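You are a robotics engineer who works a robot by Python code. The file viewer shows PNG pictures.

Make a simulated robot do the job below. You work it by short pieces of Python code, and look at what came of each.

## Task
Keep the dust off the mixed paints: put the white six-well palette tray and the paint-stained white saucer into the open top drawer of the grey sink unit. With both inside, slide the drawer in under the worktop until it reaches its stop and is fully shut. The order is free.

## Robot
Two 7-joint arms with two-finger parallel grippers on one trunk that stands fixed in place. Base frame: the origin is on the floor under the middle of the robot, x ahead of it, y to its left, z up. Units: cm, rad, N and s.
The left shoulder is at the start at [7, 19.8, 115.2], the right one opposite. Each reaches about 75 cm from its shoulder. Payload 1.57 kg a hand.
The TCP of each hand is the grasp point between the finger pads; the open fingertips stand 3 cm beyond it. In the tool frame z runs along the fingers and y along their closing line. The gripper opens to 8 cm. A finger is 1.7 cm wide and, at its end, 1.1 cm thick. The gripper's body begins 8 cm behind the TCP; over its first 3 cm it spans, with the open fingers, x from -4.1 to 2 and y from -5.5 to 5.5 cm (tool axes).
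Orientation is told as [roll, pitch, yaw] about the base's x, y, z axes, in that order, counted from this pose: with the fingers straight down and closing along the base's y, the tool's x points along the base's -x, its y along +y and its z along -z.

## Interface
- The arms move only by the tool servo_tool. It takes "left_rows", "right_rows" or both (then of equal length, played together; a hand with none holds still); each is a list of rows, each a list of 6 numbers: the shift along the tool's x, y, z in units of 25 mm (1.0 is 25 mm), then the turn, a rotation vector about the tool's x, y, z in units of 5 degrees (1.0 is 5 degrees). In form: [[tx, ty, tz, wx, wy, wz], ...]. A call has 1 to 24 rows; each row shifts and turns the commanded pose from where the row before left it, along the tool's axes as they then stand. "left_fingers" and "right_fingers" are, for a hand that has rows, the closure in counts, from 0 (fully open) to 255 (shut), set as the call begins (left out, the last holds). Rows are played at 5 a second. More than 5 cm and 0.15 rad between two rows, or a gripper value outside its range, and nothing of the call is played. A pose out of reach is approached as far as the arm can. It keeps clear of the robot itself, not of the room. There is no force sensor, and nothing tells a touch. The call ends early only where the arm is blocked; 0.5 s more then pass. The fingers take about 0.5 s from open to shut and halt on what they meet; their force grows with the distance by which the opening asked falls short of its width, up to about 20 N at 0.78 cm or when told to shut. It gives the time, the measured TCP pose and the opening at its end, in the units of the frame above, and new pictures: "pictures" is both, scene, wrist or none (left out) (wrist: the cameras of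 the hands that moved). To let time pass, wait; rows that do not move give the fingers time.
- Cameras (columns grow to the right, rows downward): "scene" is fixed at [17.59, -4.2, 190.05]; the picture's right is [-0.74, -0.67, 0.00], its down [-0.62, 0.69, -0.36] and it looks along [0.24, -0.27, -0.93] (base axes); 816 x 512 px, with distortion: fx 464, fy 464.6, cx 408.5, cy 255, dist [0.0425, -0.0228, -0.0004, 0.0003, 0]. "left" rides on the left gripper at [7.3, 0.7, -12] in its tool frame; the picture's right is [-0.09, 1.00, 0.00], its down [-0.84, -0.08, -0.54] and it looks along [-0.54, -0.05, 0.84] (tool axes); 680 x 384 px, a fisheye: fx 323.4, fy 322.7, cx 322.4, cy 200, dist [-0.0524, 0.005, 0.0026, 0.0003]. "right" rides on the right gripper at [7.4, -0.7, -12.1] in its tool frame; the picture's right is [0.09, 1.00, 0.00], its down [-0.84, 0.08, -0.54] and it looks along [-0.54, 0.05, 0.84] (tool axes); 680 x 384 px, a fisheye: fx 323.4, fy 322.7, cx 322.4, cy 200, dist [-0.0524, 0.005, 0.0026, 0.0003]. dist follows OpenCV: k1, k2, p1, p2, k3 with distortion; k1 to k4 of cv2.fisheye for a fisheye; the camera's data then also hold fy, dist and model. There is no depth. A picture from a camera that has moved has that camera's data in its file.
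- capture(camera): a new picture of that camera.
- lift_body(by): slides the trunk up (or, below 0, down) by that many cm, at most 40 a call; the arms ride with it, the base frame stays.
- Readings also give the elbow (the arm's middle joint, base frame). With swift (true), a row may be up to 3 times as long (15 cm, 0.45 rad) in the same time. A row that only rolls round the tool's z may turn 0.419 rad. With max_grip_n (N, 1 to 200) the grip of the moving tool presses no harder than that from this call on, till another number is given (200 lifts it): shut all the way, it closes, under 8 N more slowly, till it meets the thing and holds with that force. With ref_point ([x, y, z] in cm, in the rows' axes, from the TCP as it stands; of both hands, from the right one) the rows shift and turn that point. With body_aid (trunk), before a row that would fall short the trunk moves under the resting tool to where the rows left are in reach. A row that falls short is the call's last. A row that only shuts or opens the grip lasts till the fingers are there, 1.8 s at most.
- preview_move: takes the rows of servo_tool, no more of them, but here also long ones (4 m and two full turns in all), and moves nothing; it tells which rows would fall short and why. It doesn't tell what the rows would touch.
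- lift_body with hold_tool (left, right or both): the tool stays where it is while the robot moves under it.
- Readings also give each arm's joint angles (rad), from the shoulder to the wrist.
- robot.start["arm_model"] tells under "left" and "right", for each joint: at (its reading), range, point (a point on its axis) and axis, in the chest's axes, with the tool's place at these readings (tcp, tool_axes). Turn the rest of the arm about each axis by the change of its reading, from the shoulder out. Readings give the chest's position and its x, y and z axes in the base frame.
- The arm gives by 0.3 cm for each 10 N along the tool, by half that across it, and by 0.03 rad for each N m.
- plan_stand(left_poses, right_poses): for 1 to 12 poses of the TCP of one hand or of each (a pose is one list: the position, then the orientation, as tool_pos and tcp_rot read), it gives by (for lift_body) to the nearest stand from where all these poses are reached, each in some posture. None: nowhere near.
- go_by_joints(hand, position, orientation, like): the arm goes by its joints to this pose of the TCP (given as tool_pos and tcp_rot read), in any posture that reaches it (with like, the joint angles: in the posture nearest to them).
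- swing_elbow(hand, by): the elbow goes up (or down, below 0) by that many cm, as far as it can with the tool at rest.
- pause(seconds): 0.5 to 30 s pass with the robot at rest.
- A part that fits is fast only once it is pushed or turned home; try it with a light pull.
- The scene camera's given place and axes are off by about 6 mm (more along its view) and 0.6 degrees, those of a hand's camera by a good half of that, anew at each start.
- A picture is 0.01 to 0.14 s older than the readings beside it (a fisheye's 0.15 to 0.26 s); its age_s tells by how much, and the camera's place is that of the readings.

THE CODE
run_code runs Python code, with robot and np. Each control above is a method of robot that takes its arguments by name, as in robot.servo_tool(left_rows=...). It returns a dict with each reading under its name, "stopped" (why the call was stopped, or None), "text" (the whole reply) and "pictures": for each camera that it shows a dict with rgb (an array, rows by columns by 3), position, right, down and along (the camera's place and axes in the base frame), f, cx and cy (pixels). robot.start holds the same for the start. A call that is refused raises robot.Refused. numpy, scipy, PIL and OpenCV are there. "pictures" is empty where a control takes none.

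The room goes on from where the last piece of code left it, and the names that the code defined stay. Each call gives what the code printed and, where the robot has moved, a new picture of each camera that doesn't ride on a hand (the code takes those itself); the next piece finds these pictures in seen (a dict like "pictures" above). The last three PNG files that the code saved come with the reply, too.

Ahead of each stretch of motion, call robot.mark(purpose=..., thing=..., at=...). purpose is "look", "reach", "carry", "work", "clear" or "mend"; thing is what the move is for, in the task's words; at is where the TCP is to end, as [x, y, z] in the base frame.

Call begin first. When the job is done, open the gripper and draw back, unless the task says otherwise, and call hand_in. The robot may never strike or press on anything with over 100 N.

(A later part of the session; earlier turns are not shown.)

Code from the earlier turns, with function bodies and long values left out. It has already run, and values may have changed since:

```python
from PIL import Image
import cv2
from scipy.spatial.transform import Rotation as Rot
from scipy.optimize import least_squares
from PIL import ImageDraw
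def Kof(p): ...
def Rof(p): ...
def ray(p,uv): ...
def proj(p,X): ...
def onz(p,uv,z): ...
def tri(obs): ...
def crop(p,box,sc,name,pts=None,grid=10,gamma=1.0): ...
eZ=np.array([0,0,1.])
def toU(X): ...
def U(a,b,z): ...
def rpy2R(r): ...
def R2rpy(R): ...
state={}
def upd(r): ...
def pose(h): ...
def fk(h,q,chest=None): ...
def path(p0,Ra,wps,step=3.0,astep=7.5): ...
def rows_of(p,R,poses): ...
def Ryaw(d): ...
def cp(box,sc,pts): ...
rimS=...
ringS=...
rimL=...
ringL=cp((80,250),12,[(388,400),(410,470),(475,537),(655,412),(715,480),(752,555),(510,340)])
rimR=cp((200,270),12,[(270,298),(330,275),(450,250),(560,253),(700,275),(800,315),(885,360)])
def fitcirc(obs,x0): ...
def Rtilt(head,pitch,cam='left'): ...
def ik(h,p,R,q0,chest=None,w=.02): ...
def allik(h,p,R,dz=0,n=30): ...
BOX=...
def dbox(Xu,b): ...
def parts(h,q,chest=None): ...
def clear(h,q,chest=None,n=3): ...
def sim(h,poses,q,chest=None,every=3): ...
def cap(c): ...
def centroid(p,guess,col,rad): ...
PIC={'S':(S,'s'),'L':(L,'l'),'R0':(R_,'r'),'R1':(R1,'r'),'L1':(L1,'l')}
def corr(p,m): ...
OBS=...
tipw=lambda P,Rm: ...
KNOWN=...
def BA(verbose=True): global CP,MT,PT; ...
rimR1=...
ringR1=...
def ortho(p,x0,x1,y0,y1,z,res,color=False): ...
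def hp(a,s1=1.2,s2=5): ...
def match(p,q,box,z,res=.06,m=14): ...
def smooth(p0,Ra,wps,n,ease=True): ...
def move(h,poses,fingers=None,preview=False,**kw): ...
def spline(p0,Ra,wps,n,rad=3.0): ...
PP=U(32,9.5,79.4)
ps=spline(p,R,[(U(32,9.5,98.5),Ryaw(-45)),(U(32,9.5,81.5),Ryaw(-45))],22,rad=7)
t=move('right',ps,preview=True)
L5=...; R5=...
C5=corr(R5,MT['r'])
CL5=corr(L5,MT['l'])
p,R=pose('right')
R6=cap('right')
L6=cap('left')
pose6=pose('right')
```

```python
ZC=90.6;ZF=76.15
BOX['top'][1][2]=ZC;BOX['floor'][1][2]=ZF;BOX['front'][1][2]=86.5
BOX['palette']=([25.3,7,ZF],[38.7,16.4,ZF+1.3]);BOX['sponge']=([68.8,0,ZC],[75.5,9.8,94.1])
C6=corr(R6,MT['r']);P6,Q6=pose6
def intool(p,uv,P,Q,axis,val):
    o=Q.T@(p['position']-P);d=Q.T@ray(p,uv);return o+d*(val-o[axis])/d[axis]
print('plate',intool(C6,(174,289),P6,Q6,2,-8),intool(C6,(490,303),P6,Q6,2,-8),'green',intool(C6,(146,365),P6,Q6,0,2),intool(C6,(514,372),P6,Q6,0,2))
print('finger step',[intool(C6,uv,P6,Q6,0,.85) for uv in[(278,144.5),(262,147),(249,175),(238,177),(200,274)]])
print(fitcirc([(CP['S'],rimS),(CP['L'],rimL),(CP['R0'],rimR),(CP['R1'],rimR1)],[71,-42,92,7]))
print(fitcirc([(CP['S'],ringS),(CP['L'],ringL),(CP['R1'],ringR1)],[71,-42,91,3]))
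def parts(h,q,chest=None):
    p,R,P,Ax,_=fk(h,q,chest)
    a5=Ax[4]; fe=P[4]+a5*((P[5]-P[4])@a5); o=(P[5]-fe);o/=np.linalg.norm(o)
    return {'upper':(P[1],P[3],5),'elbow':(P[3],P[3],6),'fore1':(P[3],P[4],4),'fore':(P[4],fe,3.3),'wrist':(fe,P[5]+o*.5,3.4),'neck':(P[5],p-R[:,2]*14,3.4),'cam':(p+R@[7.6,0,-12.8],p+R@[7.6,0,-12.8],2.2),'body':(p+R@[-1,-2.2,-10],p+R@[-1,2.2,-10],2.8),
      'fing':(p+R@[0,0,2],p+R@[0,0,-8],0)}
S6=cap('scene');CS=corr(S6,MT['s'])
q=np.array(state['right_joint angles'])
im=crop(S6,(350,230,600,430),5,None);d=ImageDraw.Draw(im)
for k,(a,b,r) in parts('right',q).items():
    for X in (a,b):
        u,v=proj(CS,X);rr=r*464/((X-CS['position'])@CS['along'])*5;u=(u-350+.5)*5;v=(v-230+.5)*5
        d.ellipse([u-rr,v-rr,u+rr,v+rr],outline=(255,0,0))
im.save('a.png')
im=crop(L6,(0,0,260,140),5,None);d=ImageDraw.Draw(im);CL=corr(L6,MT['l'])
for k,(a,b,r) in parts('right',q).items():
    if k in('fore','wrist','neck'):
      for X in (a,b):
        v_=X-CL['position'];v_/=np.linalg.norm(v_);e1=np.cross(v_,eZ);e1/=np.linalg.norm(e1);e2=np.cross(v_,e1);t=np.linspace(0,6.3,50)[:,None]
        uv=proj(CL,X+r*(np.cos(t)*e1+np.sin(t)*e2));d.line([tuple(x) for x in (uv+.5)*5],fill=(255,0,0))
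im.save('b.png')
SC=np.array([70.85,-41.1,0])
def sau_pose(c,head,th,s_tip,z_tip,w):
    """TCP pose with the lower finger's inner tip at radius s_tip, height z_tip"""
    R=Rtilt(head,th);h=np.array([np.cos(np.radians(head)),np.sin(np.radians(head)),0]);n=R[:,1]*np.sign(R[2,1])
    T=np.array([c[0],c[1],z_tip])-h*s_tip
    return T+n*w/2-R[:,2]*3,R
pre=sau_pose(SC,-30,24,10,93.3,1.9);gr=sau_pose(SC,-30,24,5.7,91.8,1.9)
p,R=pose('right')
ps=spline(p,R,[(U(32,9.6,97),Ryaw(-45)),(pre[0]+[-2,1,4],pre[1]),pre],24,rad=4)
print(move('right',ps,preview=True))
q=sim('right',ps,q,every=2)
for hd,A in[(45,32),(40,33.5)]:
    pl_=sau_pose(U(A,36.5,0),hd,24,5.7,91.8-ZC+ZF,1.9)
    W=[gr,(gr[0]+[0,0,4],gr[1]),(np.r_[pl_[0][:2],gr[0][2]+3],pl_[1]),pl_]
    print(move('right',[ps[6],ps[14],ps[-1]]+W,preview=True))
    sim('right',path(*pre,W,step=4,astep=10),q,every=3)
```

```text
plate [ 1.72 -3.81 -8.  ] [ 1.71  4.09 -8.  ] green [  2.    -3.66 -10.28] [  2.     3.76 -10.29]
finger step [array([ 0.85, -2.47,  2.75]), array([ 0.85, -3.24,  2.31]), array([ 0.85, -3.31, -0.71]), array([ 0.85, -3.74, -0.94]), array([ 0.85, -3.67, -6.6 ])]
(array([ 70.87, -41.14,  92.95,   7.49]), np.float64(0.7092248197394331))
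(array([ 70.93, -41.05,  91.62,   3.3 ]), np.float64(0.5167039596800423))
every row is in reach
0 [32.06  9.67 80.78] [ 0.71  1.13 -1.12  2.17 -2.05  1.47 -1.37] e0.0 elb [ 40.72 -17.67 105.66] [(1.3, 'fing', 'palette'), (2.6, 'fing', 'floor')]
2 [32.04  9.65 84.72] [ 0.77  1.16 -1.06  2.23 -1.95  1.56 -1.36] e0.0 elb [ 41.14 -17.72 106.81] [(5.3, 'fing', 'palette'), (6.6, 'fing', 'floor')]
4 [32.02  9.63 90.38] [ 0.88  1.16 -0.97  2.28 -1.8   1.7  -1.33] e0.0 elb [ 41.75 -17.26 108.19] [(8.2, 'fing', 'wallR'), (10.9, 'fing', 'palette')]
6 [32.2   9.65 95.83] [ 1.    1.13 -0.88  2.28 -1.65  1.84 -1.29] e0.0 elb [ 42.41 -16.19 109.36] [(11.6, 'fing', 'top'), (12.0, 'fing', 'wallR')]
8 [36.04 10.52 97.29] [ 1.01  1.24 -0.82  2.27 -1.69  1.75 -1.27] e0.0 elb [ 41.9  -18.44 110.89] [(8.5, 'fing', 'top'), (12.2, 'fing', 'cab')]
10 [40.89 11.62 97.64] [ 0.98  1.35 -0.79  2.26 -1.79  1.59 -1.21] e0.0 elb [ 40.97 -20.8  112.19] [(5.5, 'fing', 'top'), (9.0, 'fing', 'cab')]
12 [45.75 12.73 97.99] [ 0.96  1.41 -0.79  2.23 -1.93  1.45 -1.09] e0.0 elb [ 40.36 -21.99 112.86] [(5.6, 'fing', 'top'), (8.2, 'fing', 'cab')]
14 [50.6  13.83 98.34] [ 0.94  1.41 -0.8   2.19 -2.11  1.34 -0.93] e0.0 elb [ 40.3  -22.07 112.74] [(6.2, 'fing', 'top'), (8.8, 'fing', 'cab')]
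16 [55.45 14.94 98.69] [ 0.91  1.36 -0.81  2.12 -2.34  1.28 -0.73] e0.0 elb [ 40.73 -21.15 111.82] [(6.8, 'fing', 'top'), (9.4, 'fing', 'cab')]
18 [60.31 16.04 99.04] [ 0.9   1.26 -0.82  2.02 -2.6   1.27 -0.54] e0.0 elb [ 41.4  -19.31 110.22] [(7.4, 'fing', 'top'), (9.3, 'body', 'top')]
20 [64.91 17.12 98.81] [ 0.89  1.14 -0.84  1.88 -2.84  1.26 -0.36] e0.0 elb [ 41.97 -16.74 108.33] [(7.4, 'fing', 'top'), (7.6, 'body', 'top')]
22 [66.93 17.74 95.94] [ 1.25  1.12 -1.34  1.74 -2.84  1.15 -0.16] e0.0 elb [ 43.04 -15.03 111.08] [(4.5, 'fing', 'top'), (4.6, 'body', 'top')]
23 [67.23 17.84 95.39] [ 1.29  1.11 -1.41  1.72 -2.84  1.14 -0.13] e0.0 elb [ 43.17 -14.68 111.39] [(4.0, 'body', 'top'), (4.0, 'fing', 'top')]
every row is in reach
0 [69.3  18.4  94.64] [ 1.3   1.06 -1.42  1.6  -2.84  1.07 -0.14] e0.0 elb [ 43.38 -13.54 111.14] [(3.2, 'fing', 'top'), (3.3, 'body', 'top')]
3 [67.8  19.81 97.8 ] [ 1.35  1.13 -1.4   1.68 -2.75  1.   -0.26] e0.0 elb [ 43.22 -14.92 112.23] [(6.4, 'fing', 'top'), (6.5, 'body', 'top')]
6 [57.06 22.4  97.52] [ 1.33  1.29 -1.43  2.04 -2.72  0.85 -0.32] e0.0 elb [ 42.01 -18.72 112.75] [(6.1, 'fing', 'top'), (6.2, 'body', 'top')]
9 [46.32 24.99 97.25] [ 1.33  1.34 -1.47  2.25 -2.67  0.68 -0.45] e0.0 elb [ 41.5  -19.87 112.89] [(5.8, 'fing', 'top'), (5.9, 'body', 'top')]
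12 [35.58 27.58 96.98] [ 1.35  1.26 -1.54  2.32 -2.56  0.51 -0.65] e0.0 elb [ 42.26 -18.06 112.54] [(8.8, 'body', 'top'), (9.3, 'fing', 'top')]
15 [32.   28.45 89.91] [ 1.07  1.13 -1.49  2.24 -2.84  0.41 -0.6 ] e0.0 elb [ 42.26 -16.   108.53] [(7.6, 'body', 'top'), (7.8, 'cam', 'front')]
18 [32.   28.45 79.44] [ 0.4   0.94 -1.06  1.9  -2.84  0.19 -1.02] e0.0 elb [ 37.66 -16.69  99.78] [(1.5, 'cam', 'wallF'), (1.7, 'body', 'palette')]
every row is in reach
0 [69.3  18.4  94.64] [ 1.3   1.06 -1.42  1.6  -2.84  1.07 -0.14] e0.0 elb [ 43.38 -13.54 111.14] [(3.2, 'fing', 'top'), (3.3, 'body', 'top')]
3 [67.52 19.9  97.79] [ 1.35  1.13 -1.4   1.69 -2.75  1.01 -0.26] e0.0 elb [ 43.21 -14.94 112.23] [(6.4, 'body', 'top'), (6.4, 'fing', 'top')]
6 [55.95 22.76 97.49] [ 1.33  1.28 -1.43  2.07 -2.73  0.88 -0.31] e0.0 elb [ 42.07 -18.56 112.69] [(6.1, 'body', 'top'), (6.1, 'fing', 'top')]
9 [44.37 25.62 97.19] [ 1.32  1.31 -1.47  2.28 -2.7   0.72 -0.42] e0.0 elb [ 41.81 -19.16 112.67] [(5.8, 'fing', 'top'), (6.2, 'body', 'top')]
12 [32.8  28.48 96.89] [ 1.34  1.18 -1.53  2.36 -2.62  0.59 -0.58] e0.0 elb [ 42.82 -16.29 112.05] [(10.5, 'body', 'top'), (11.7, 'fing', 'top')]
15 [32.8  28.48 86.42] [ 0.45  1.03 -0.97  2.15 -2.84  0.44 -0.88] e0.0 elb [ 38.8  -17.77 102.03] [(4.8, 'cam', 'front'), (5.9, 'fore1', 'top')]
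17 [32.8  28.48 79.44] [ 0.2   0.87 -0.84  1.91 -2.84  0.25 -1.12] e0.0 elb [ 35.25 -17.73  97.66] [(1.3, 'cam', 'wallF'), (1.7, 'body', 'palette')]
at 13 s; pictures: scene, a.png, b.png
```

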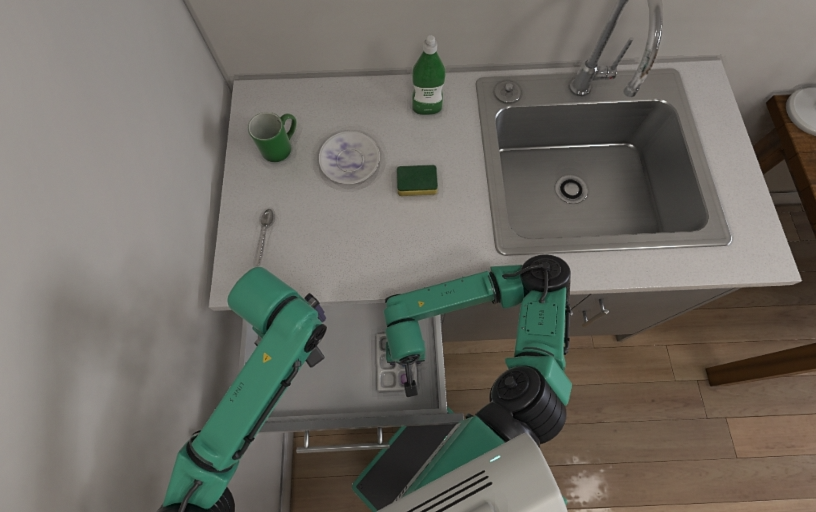

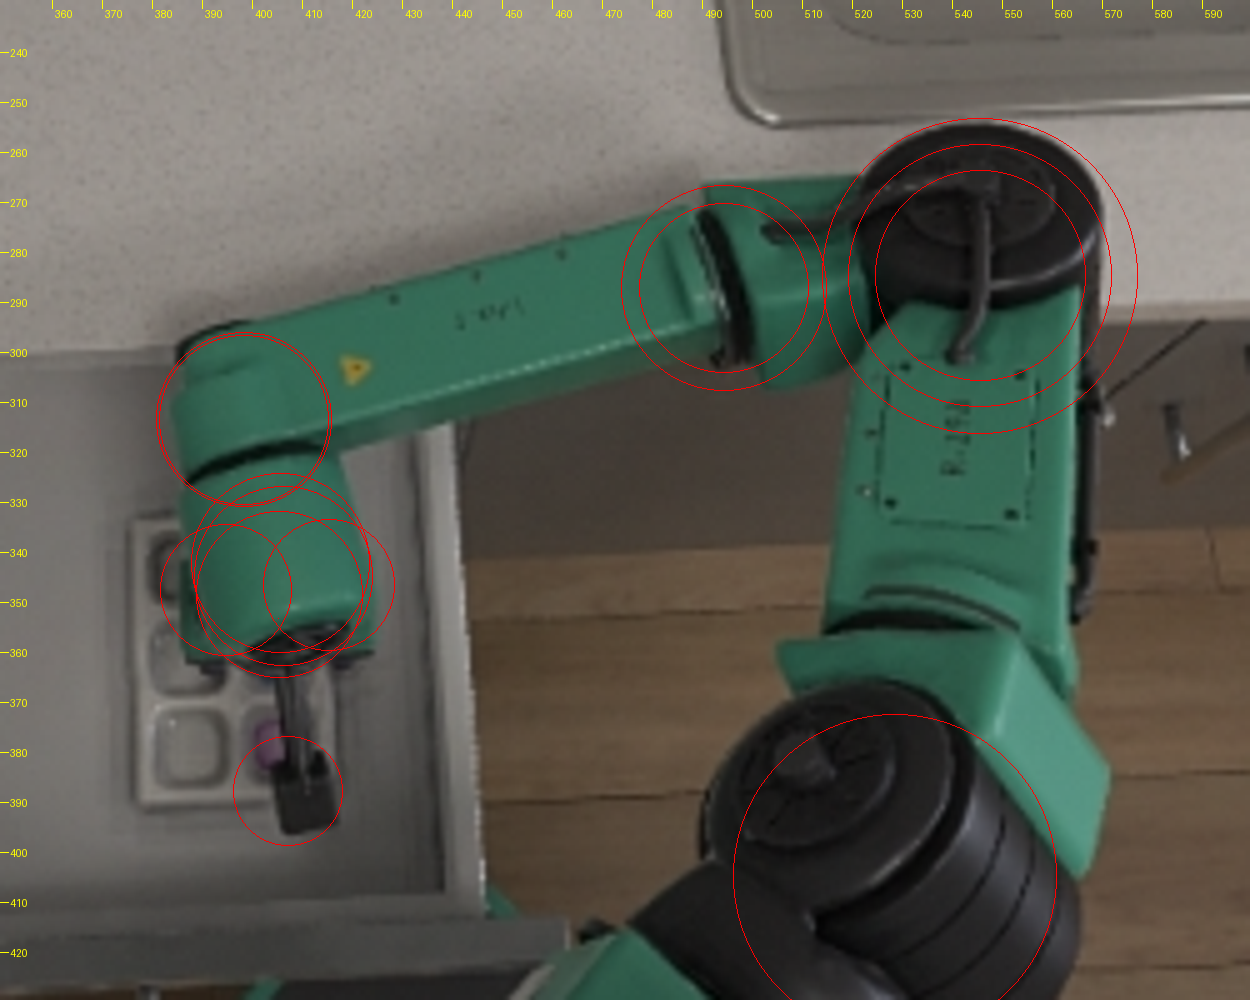

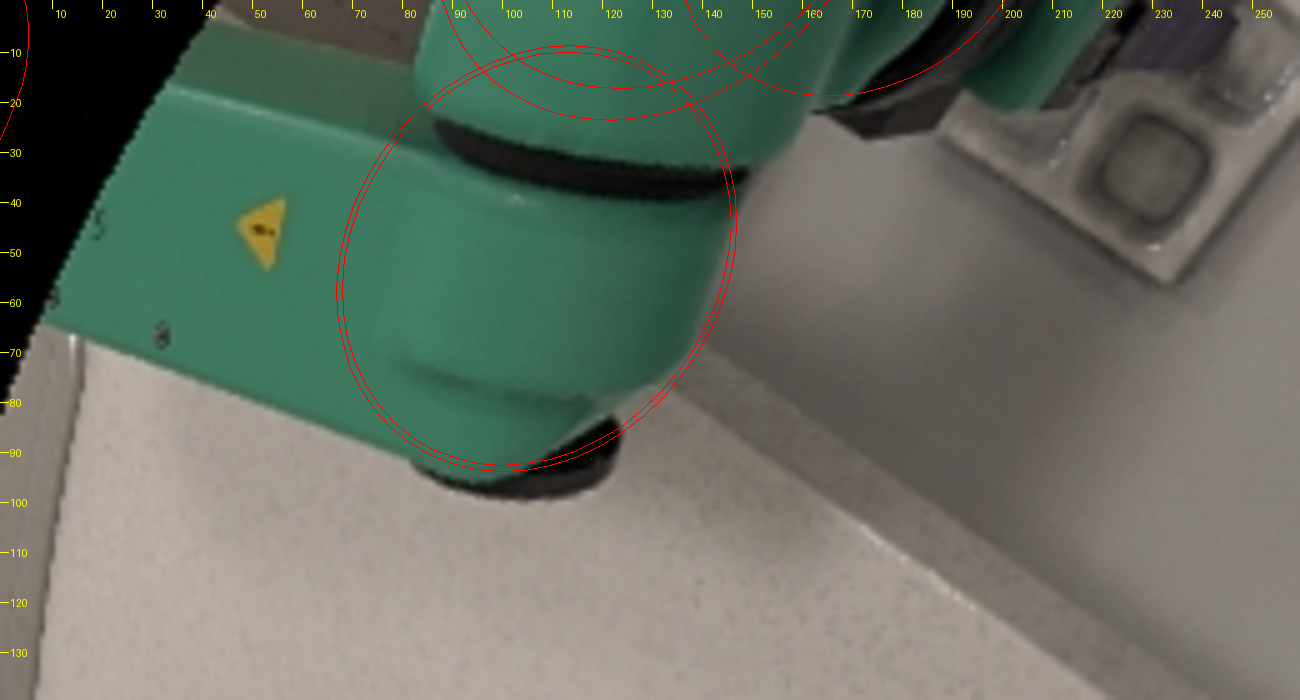

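```python
robot.mark(purpose="clear",thing="white six-well palette tray",at=[float(x) for x in U(32.3,9.7,95)])
p,R=pose('right')
move('right',[(p,R)]*3+smooth(p,R,[(p+[0,0,5],R),(U(32.3,9.7,95),R)],8),fingers=42)
R7=cap('right');pose7=pose('right')
HD,TH=-20,25
pre=sau_pose(SC,HD,TH,9.6,92.9,1.9);gr=sau_pose(SC,HD,TH,5.7,91.8,1.9)
robot.mark(purpose="reach",thing="paint-stained white saucer",at=[float(x) for x in gr[0]])
p,R=pose('right')
ps=spline(p,R,[(U(38,11,98.5),Rot.from_rotvec(.15*Rot.from_matrix(pre[1]@R.T).as_rotvec()).as_matrix()@R),(pre[0]+[-3.5,1.3,3.5],pre[1]),pre],20,rad=4)
t=move('right',ps,preview=True);print(t)
rw=np.array(rows_of(p,R,ps));print(np.linalg.norm(rw[:,:3],axis=1).max()*2.5,np.linalg.norm(rw[:,3:],axis=1).max()*5)
if 'every row' in t:
    move('right',ps,fingers=194)
    R8=cap('right');L8=cap('left');pose8=pose('right')
    Image.fromarray(R8['rgb']).resize((1360,768),Image.LANCZOS).save('r.png')
    Image.fromarray(L8['rgb']).resize((1360,768),Image.LANCZOS).save('l.png')
```

```text
stopped None t 15.8 pos [ 29.69 -16.04  94.57] U [32.34  9.65 94.57] err [-0.01 -0.06 -0.43] rot err deg [-0.08  0.41  0.17] w 6.64 
  q [0.97, 1.131, -0.888, 2.286, -1.676, 1.82, -1.3] elbU [ 42.38 -16.21 109.02] chest [0.26, -0.16, 114.39]
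every row is in reach
2.374484295099887 6.18330652618914
stopped None t 20.3 pos [ 59.83 -36.76  95.03] U [68.3  16.31 95.03] err [0.18 0.26 0.  ] rot err deg [-0.22 -0.26  0.28] w 1.93 
  q [0.77, 1.218, -0.82, 1.747, -2.796, 0.874, -0.435] elbU [ 41.02 -18.62 108.61] chest [0.34, -0.19, 115.08]
at 20 s; pictures: scene, r.png, l.png
```

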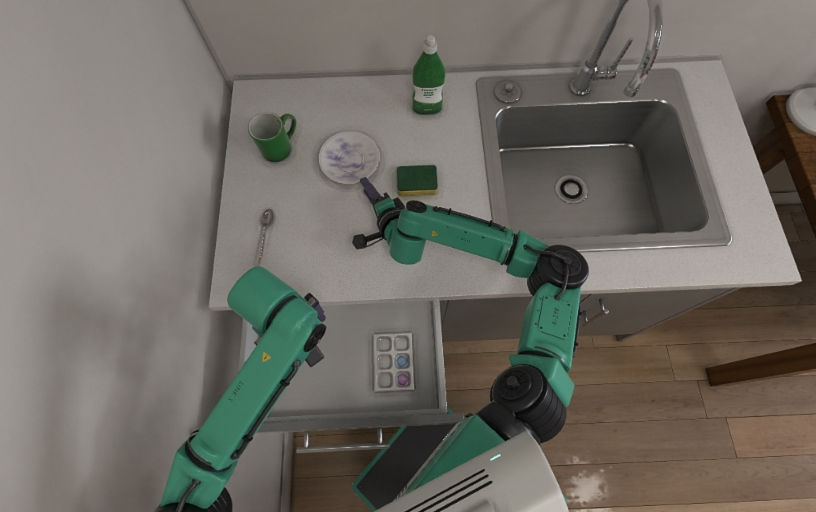

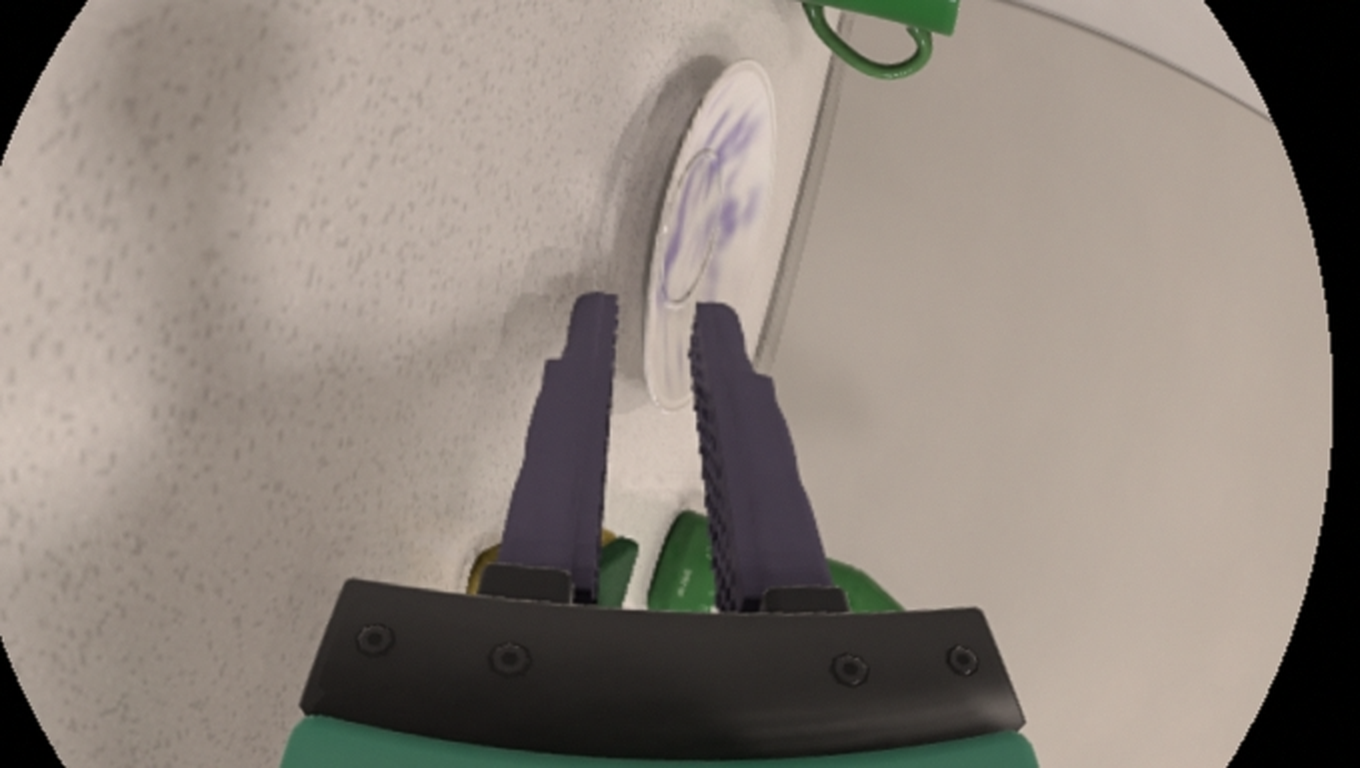

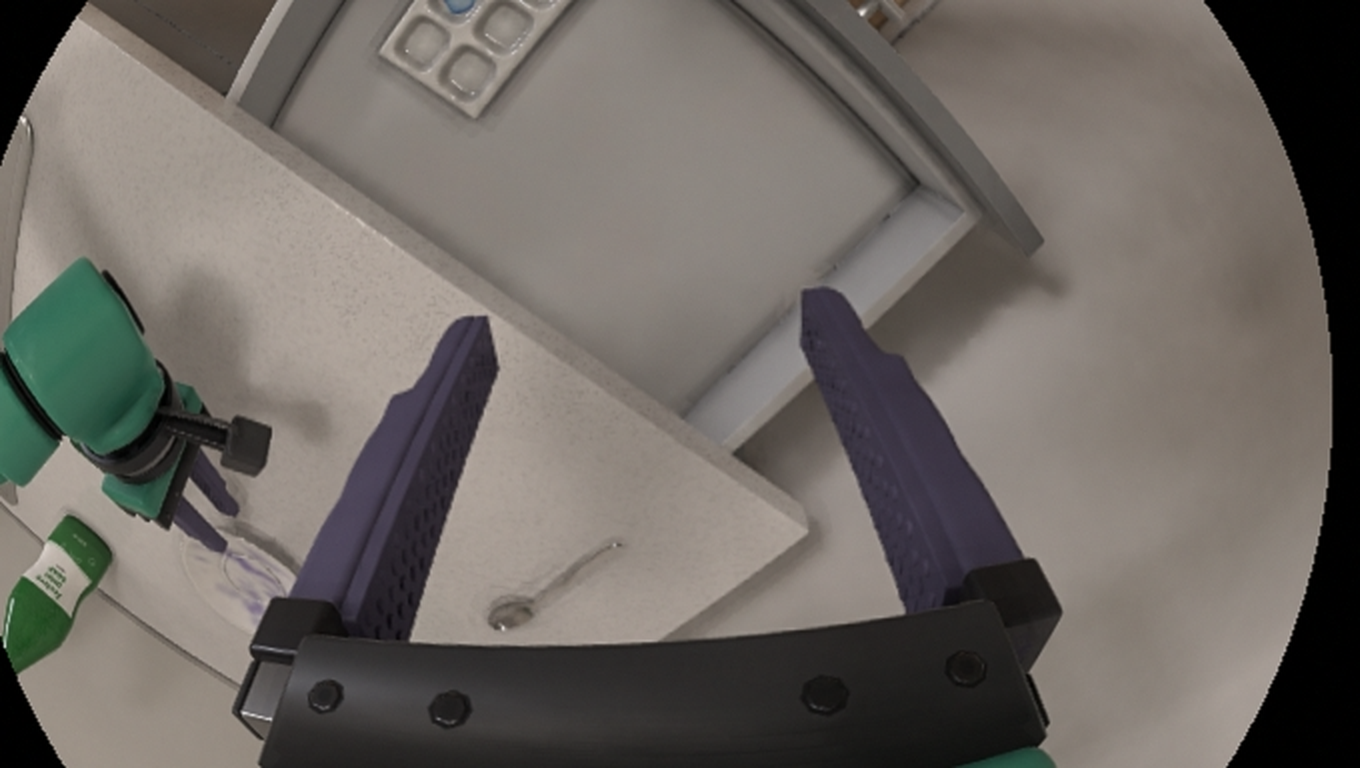

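```python
C8=corr(R8,MT['r'])
t=np.linspace(0,2*np.pi,48)
def circ(c,r,z): return np.c_[c[0]+r*np.cos(t),c[1]+r*np.sin(t),0*t+z]
crop(R8,(280,20,410,220),7,'a.png',grid=5,gamma=1.6)
crop(R8,(280,20,410,220),7,'b.png',grid=5,gamma=1.6,pts=np.r_[proj(C8,circ((70.87,-41.14),7.49,92.95)),proj(C8,circ((70.93,-41.05),3.3,91.62))])
for box in [(53,59,-35,-29),(57,63,-35,-28),(47,53,-34,-28)]:
    for z in (90.3,90.6,90.9): print(box,z,'R2',match(C8,CP['R2'],box,z,res=.04,m=22),'R1',match(C8,CP['R1'],box,z,res=.04,m=22),'L',match(C8,CP['L'],box,z,res=.05,m=18))
crop(L8,(70,190,160,300),10,'c.png',grid=5)
```

```text
(53, 59, -35, -29) 90.3 R2 (0.89, np.float64(-0.08), np.float64(-0.36)) R1 (0.85, np.float64(0.08), np.float64(-0.44)) L (0.5, np.float64(0.2), np.float64(0.0))
(53, 59, -35, -29) 90.6 R2 (0.9, np.float64(0.12), np.float64(-0.12)) R1 (0.9, np.float64(0.16), np.float64(-0.2)) L (0.53, np.float64(0.25), np.float64(-0.05))
(53, 59, -35, -29) 90.9 R2 (0.83, np.float64(0.32), np.float64(0.12)) R1 (0.83, np.float64(0.24), np.float64(0.04)) L (0.52, np.float64(0.3), np.float64(-0.15))
(57, 63, -35, -28) 90.3 R2 (0.1, np.float64(-0.12), np.float64(-0.36)) R1 (0.84, np.float64(0.16), np.float64(-0.4)) L (0.27, np.float64(0.35), np.float64(0.0))
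(57, 63, -35, -28) 90.6 R2 (0.08, np.float64(0.28), np.float64(-0.64)) R1 (0.85, np.float64(0.16), np.float64(-0.16)) L (0.29, np.float64(0.3), np.float64(-0.1))
(57, 63, -35, -28) 90.9 R2 (0.08, np.float64(-0.04), np.float64(-0.24)) R1 (0.45, np.float64(0.16), np.float64(0.04)) L (0.32, np.float64(0.2), np.float64(-0.15))
(47, 53, -34, -28) 90.3 R2 (0.15, np.float64(0.44), np.float64(-0.88)) R1 (0.1, np.float64(0.28), np.float64(-0.56)) L (0.1, np.float64(0.5), np.float64(0.9))
(47, 53, -34, -28) 90.6 R2 (0.18, np.float64(0.28), np.float64(-0.88)) R1 (0.1, np.float64(0.04), np.float64(-0.56)) L (0.1, np.float64(0.5), np.float64(0.6))
(47, 53, -34, -28) 90.9 R2 (0.2, np.float64(0.08), np.float64(-0.88)) R1 (0.1, np.float64(0.2), np.float64(-0.36)) L (0.1, np.float64(0.7), np.float64(-0.9))
at 20 s; pictures: a.png, b.png, c.png
```

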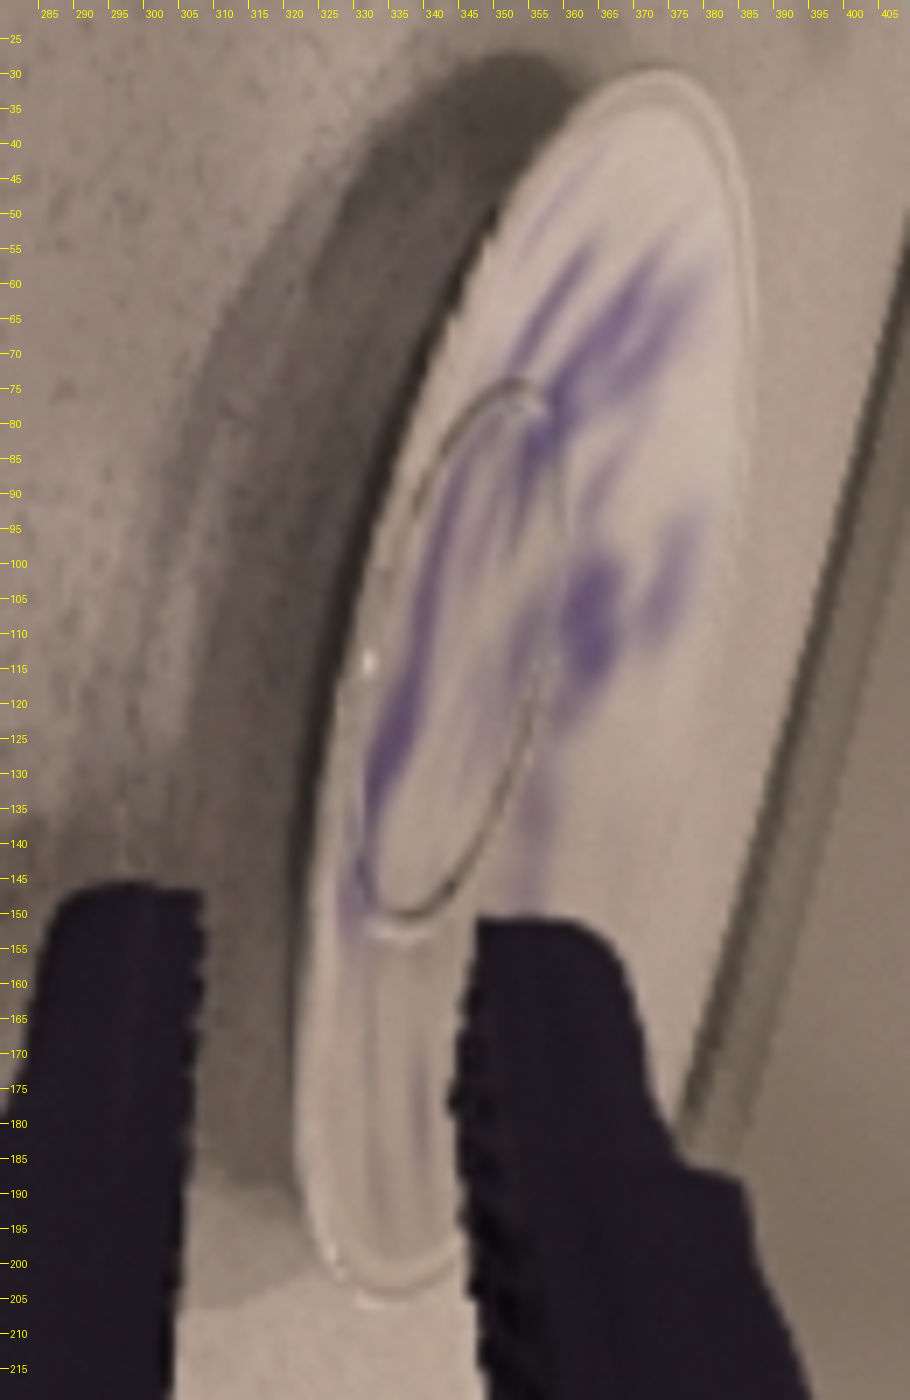

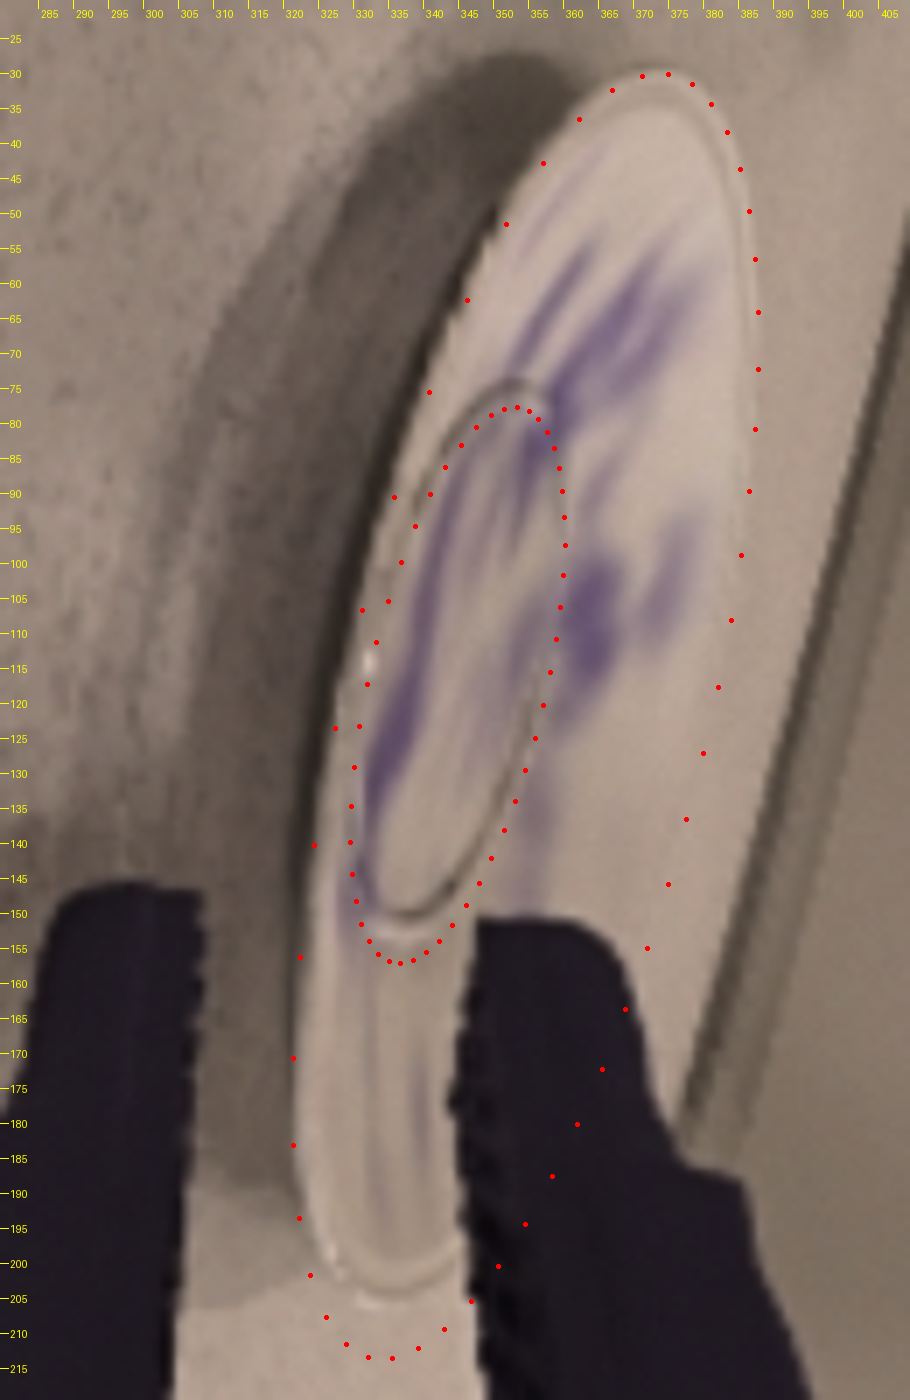

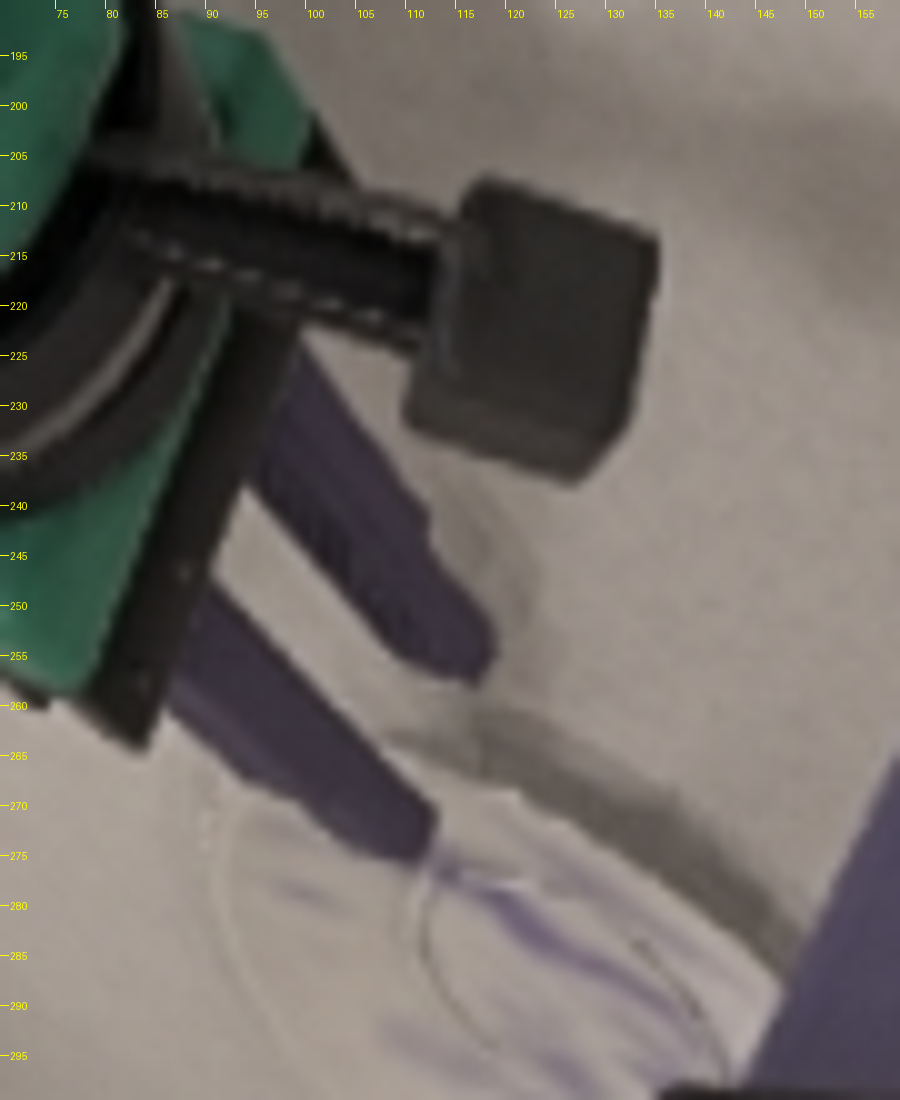

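```python
rimR8=cp((280,20),7,[(660,69),(600,95),(540,150),(490,235),(440,345),(390,475),(355,600),(330,735),(307,870),(298,1000),(296,1140),(308,1230),(340,1285),(385,1303),(440,1285),(715,100),(745,180),(757,300)])
ringR8=cp((280,20),7,[(515,385),(460,425),(420,505),(364,850),(370,905),(410,922),(460,875),(510,790),(538,690),(564,500),(548,415)])
PIC['R8']=(R8,'r')
CP['R8']=C8
def speck(k0,others,boxes,z=90.6):
    out={}
    for i,b in enumerate(boxes):
        c=np.array([(b[0]+b[1])/2,(b[2]+b[3])/2,z]);o={k0:tuple(proj(CP[k0],c))}
        for k in others:
            res=.03;m=24
            a=hp(ortho(CP[k0],*b,z,res),2,8);bb=hp(ortho(CP[k],*b,z,res),2,8)
            cc=cv2.matchTemplate(a,bb[m:-m,m:-m],cv2.TM_CCOEFF_NORMED);j=np.unravel_index(cc.argmax(),cc.shape)
            uv=proj(CP[k],c)
            if cc.max()>.55 and 0<j[0]<2*m and 0<j[1]<2*m and 20<uv[1]<290 and 20<uv[0]<650: o[k]=tuple(proj(CP[k],c-np.array([(j[1]-m)*res,-(j[0]-m)*res,0])))
        if len(o)>1: out['sp_%s_%d'%(k0,i)]=o
    return out
bx=lambda x,y,h=2.5:(x-h,x+h,y-h,y+h)
sp=speck('R1',['R8','R2','L','R0'],[bx(55,-33),bx(59,-32),bx(55,-37),bx(58,-36),bx(53,-30),bx(48,-36),bx(48,-32),bx(62,-31),bx(30.5,-40),bx(47,-40)])
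print({k:list(v) for k,v in sp.items()})
OBS.update(sp)
OBS['sau_blob']['R8']=(364,109)
def circres(p,uvs,c):
    t=np.linspace(0,2*np.pi,721)[:-1];C=proj(p,np.c_[c[0]+c[3]*np.cos(t),c[1]+c[3]*np.sin(t),0*t+c[2]]);W=np.array(uvs)
    i=np.linalg.norm(C[None]-W[:,None],axis=2).argmin(1);tg=C[(i+1)%720]-C[i-1];tg/=np.linalg.norm(tg,axis=1,keepdims=True)
    return tg[:,0]*(W[:,1]-C[i,1])-tg[:,1]*(W[:,0]-C[i,0])
RIM={'S':rimS,'L':rimL,'R0':rimR,'R1':rimR1,'R8':rimR8};RING={'S':ringS,'L':ringL,'R1':ringR1,'R8':ringR8}
def BA2():
    global MT,PT,CP,SAU
    names=list(OBS);pn=list(PIC)
    X0=[tri([(CP[k],uv) for k,uv in OBS[n].items()])[0] for n in names]
    isp=[i for i,n in enumerate(names) if n.startswith('sp_R')]
    def unpack(x):
        M={c:x[6*i:6*i+6] for i,c in enumerate('slr')}
        E={k:x[18+6*i:24+6*i] for i,k in enumerate(pn)}
        return M,E,x[18+6*len(pn):-7].reshape(-1,3),x[-7:]
    def f(x):
        M,E,X,s=unpack(x);C={k:corr(PIC[k][0],M[PIC[k][1]]+E[k]) for k in pn};res=[]
        for c in 'slr': res+=list(M[c]/(np.array([.4,.4,.8,.4,.4,.4]) if c=='s' else np.array([.25,.25,.4,.25,.25,.25])))
        for k in pn: res+=list(E[k]/(np.array([.08]*3+[.15]*3) if PIC[k][1]!='s' else .001))
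        for k in pn:
            idx=[i for i,n in enumerate(names) if k in OBS[n]]
            if idx: res+=list(((proj(C[k],X[idx])-np.array([OBS[names[i]][k] for i in idx]))/.6).ravel())
        for k,Xk,uv in KNOWN: res+=list((proj(corr(PIC[k][0],M[PIC[k][1]]),Xk)-uv)/1.5)
        res+=list((X[isp,2]-s[6])/.02)
        for k,u in RIM.items(): res+=list(circres(C[k],u,[s[0],s[1],s[2],s[3]])/1.2)
        for k,u in RING.items(): res+=list(circres(C[k],u,[s[0],s[1],s[4],s[5]])/1.2)
        return np.array(res)
    o=least_squares(f,np.r_[np.zeros(18+6*len(pn)),np.ravel(X0),70.9,-41.1,92.95,7.5,91.6,3.3,90.6],loss='soft_l1',f_scale=1.5,max_nfev=25)
    MT,E,X,SAU=unpack(o.x);PT=dict(zip(names,X));CP={k:corr(PIC[k][0],MT[PIC[k][1]]+E[k]) for k in pn}
    print(MT,E,'cost',o.cost,'\nSAU',SAU)
    for n in names:
        if n[:3] in('sau','pal','sp_'): print(n,PT[n],{k:tuple(np.round(proj(CP[k],PT[n])-uv,1).tolist()) for k,uv in OBS[n].items()})
    for k,u in RIM.items(): print(k,circres(CP[k],u,SAU[:4]))
BA2()
```

```text
{'sp_R1_0': ['R1', 'R8', 'R2'], 'sp_R1_1': ['R1', 'R8', 'L'], 'sp_R1_2': ['R1', 'R2', 'L'], 'sp_R1_3': ['R1', 'R8', 'R2', 'L'], 'sp_R1_4': ['R1', 'R2'], 'sp_R1_5': ['R1', 'R2', 'L'], 'sp_R1_6': ['R1', 'R2'], 'sp_R1_8': ['R1', 'L', 'R0'], 'sp_R1_9': ['R1', 'R2']}
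{'s': array([-0.07, -0.  , -0.27,  0.28,  0.17,  0.15]), 'l': array([ 0.17,  0.08,  0.27, -0.14, -0.14,  0.12]), 'r': array([-0.11,  0.02, -0.59,  0.17,  0.17, -0.  ])} {'S': array([-0., -0., -0.,  0.,  0.,  0.]), 'L': array([-0.01,  0.03, -0.02, -0.03, -0.03,  0.08]), 'R0': array([ 0.04, -0.03, -0.04, -0.  , -0.12,  0.01]), 'R1': array([ 0.08, -0.08,  0.08,  0.  , -0.  , -0.15]), 'L1': array([ 0., -0.,  0.,  0., -0.,  0.]), 'R2': array([ 0.07,  0.1 ,  0.  , -0.  ,  0.01,  0.04]), 'R8': array([-0.04,  0.07, -0.08,  0.12, -0.01,  0.06])} cost 84.46279467148725 
SAU [ 71.25 -41.12  92.79   7.49  91.45   3.3   90.8 ]
palA [ 34.89 -33.8   91.83] {'S': (0.4, 0.6), 'L': (-0.5, 0.5), 'R0': (0.9, -0.8), 'R1': (0.7, 0.2), 'R2': (-0.2, -0.1)}
palB [ 44.08 -34.4   92.04] {'S': (0.1, -0.7), 'L': (0.0, -0.5), 'R0': (-0.6, 0.5), 'R1': (0.2, 0.1), 'R2': (-0.1, -0.4)}
palC [ 43.15 -47.47  92.19] {'S': (-0.1, 0.2), 'L': (0.1, 0.3), 'R1': (-0.2, 0.1)}
palD [ 33.99 -46.98  92.04] {'L': (-0.3, -0.8), 'R0': (-0.0, -0.0), 'R1': (-0.1, -0.3), 'R2': (0.3, 0.2)}
sau_blob [ 74.86 -42.82  91.75] {'S': (0.5, 0.4), 'L': (0.7, -0.1), 'R1': (0.3, 0.4), 'R8': (-0.0, -0.0)}
sau_blob2 [ 69.06 -40.83  91.46] {'S': (-0.5, 0.2), 'L': (-0.2, -0.1), 'R1': (-0.0, 0.1)}
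sau_blob3 [ 67.92 -45.45  92.3 ] {'S': (0.0, 0.4), 'L': (0.2, 0.2), 'R1': (-0.1, 0.2)}
sp_bl [ 60.09 -46.5   93.92] {'S': (0.1, -0.0), 'L': (-0.2, 0.5), 'R1': (-0.2, -0.2)}
sp_br [ 53.54 -52.78  94.08] {'S': (-0.1, 0.2), 'L': (0.3, -0.3), 'R1': (0.1, 0.3)}
sp_R1_0 [ 54.92 -32.99  90.81] {'R1': (0.1, 0.3), 'R8': (-0.0, -0.0), 'R2': (-0.2, -0.2)}
sp_R1_1 [ 58.86 -31.99  90.81] {'R1': (0.1, 0.2), 'R8': (-0.2, -0.1), 'L': (-0.1, 0.2)}
sp_R1_2 [ 54.95 -36.97  90.81] {'R1': (0.2, 0.4), 'R2': (-0.3, -0.5), 'L': (-0.1, 0.2)}
sp_R1_3 [ 57.91 -35.96  90.8 ] {'R1': (0.2, 0.3), 'R8': (0.1, 0.1), 'R2': (-0.4, -0.6), 'L': (-0.1, 0.3)}
sp_R1_4 [ 52.46 -29.57  90.8 ] {'R1': (-3.8, -6.4), 'R2': (2.0, 1.2)}
sp_R1_5 [ 48.   -35.98  90.8 ] {'R1': (0.1, 0.3), 'R2': (-0.1, -0.3), 'L': (-0.2, 0.0)}
sp_R1_6 [ 47.6  -31.76  90.8 ] {'R1': (-4.1, -3.9), 'R2': (1.3, 1.1)}
sp_R1_8 [ 30.63 -39.96  90.81] {'R1': (0.3, 0.0), 'L': (-0.2, -0.2), 'R0': (0.1, -0.4)}
sp_R1_9 [ 47.04 -39.94  90.81] {'R1': (0.3, 0.2), 'R2': (-0.3, -0.2)}
S [-0.4   0.01  0.46  0.39  0.05  0.34 -0.24 -0.18  0.27  0.52  0.47  0.61  0.28 -0.03 -0.64 -0.62]
L [-0.12  0.53  0.19  0.47  0.21  0.23 -0.08 -0.3   0.06  0.49  1.14  1.36  1.32  0.95  0.73]
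R0 [ 0.08 -0.03  0.41  0.45  0.92  0.64  0.66]
R1 [-0.32  0.35  0.12 -0.27  0.69  0.1  -0.06 -0.2  -0.08  0.25  0.41  0.56 -0.13  0.51  0.55 -0.42]
R8 [-1.78 -1.56 -0.2  -0.25 -0.2   0.37  0.39 -0.21  0.1  -0.19  0.38  0.87 -0.06 -1.22 -0.41 -0.47 -0.13 -0.06]
at 20 s; pictures: none, as the robot has not moved
```

```python
for k in('sp_R1_4','sp_R1_6'): OBS.pop(k)
import io,contextlib
with contextlib.redirect_stdout(io.StringIO()): BA2()
print(SAU,MT)
SC=np.r_[SAU[:2],0];ZC=float(SAU[6]);TH=22
w=1.93
g1=sau_pose(SC,HD,TH,8.2,ZC+1.1,w);gr=sau_pose(SC,HD,TH,5.8,ZC+1.02,w)
print(gr[0])
robot.mark(purpose="reach",thing="paint-stained white saucer",at=[float(x) for x in gr[0]])
p,R=pose('right')
ps=spline(p,R,[g1,gr],8,rad=.6)
t=move('right',ps,preview=True);print(t)
if 'every row' in t:
    move('right',ps)
    R9=cap('right');L9=cap('left');pose9=pose('right')
    C9=corr(R9,MT['r'])
    crop(R9,(240,0,440,260),5,'a.png',gamma=1.0,pts=proj(C9,circ(SC,SAU[3],SAU[2])))
    crop(L9,(70,210,160,320),10,'c.png',grid=5)
```

```text
[ 71.29 -41.17  92.78   7.5   91.44   3.3   90.81] {'s': array([-0.07,  0.01, -0.35,  0.27,  0.17,  0.1 ]), 'l': array([ 0.18,  0.07,  0.28, -0.12, -0.13,  0.12]), 'r': array([-0.11,  0.  , -0.59,  0.21,  0.17,  0.  ])}
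[ 63.57 -38.36  93.85]
every row is in reach
stopped None t 22.7 pos [ 63.4  -38.32  94.07] U [71.93 17.73 94.07] err [-0.17  0.04  0.22] rot err deg [-0.25  0.32 -0.12] w 1.92 
  q [1.407, 1.138, -1.614, 1.529, -2.848, 0.742, -0.134] elbU [ 43.32 -15.38 113.03] chest [0.35, -0.12, 115.44]
Traceback (most recent call last):
  File "code26", line 18, in <module>
    crop(R9,(240,0,440,260),5,'a.png',gamma=1.0,pts=proj(C9,circ(SC,SAU[3],SAU[2])))
                                                            ~~~~^^^^^^^^^^^^^^^^^^
  File "code24", line 4, in circ
    def circ(c,r,z): return np.c_[c[0]+r*np.cos(t),c[1]+r*np.sin(t),0*t+z]
                                         ~~~~~~^^^
TypeError: ufunc 'cos' not supported for the input types, and the inputs could not be safely coerced to any supported types according to the casting rule ''safe''
at 23 s; pictures: scene
```

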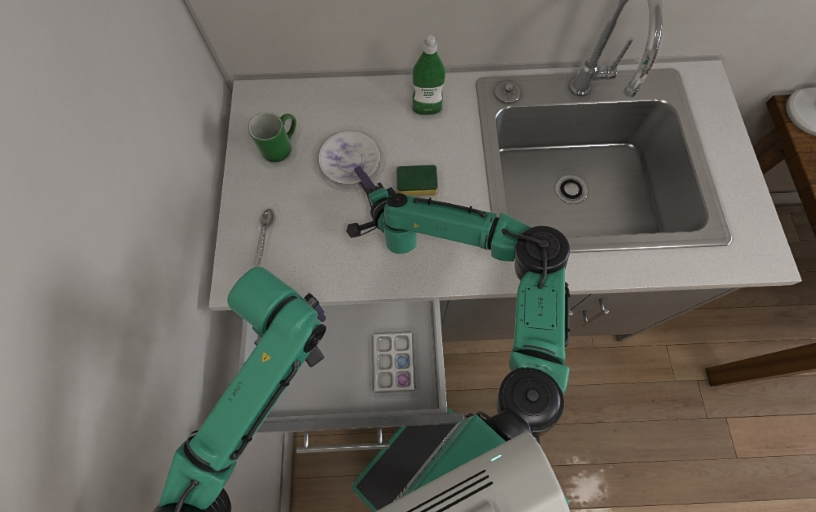

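```python
def circ(c,r,z,n=48):
    a=np.linspace(0,2*np.pi,n);return np.c_[c[0]+r*np.cos(a),c[1]+r*np.sin(a),0*a+z]
crop(R9,(240,0,440,260),5,'a.png',gamma=1.0,pts=np.r_[proj(C9,circ(SC,SAU[3],SAU[2])),proj(C9,circ(SC,SAU[5],SAU[4],16))])
crop(R9,(270,110,390,220),10,'b.png',gamma=.8,grid=5)
crop(L9,(70,210,160,320),10,'c.png',grid=5)
```

```text
at 23 s; pictures: a.png, b.png, c.png
```

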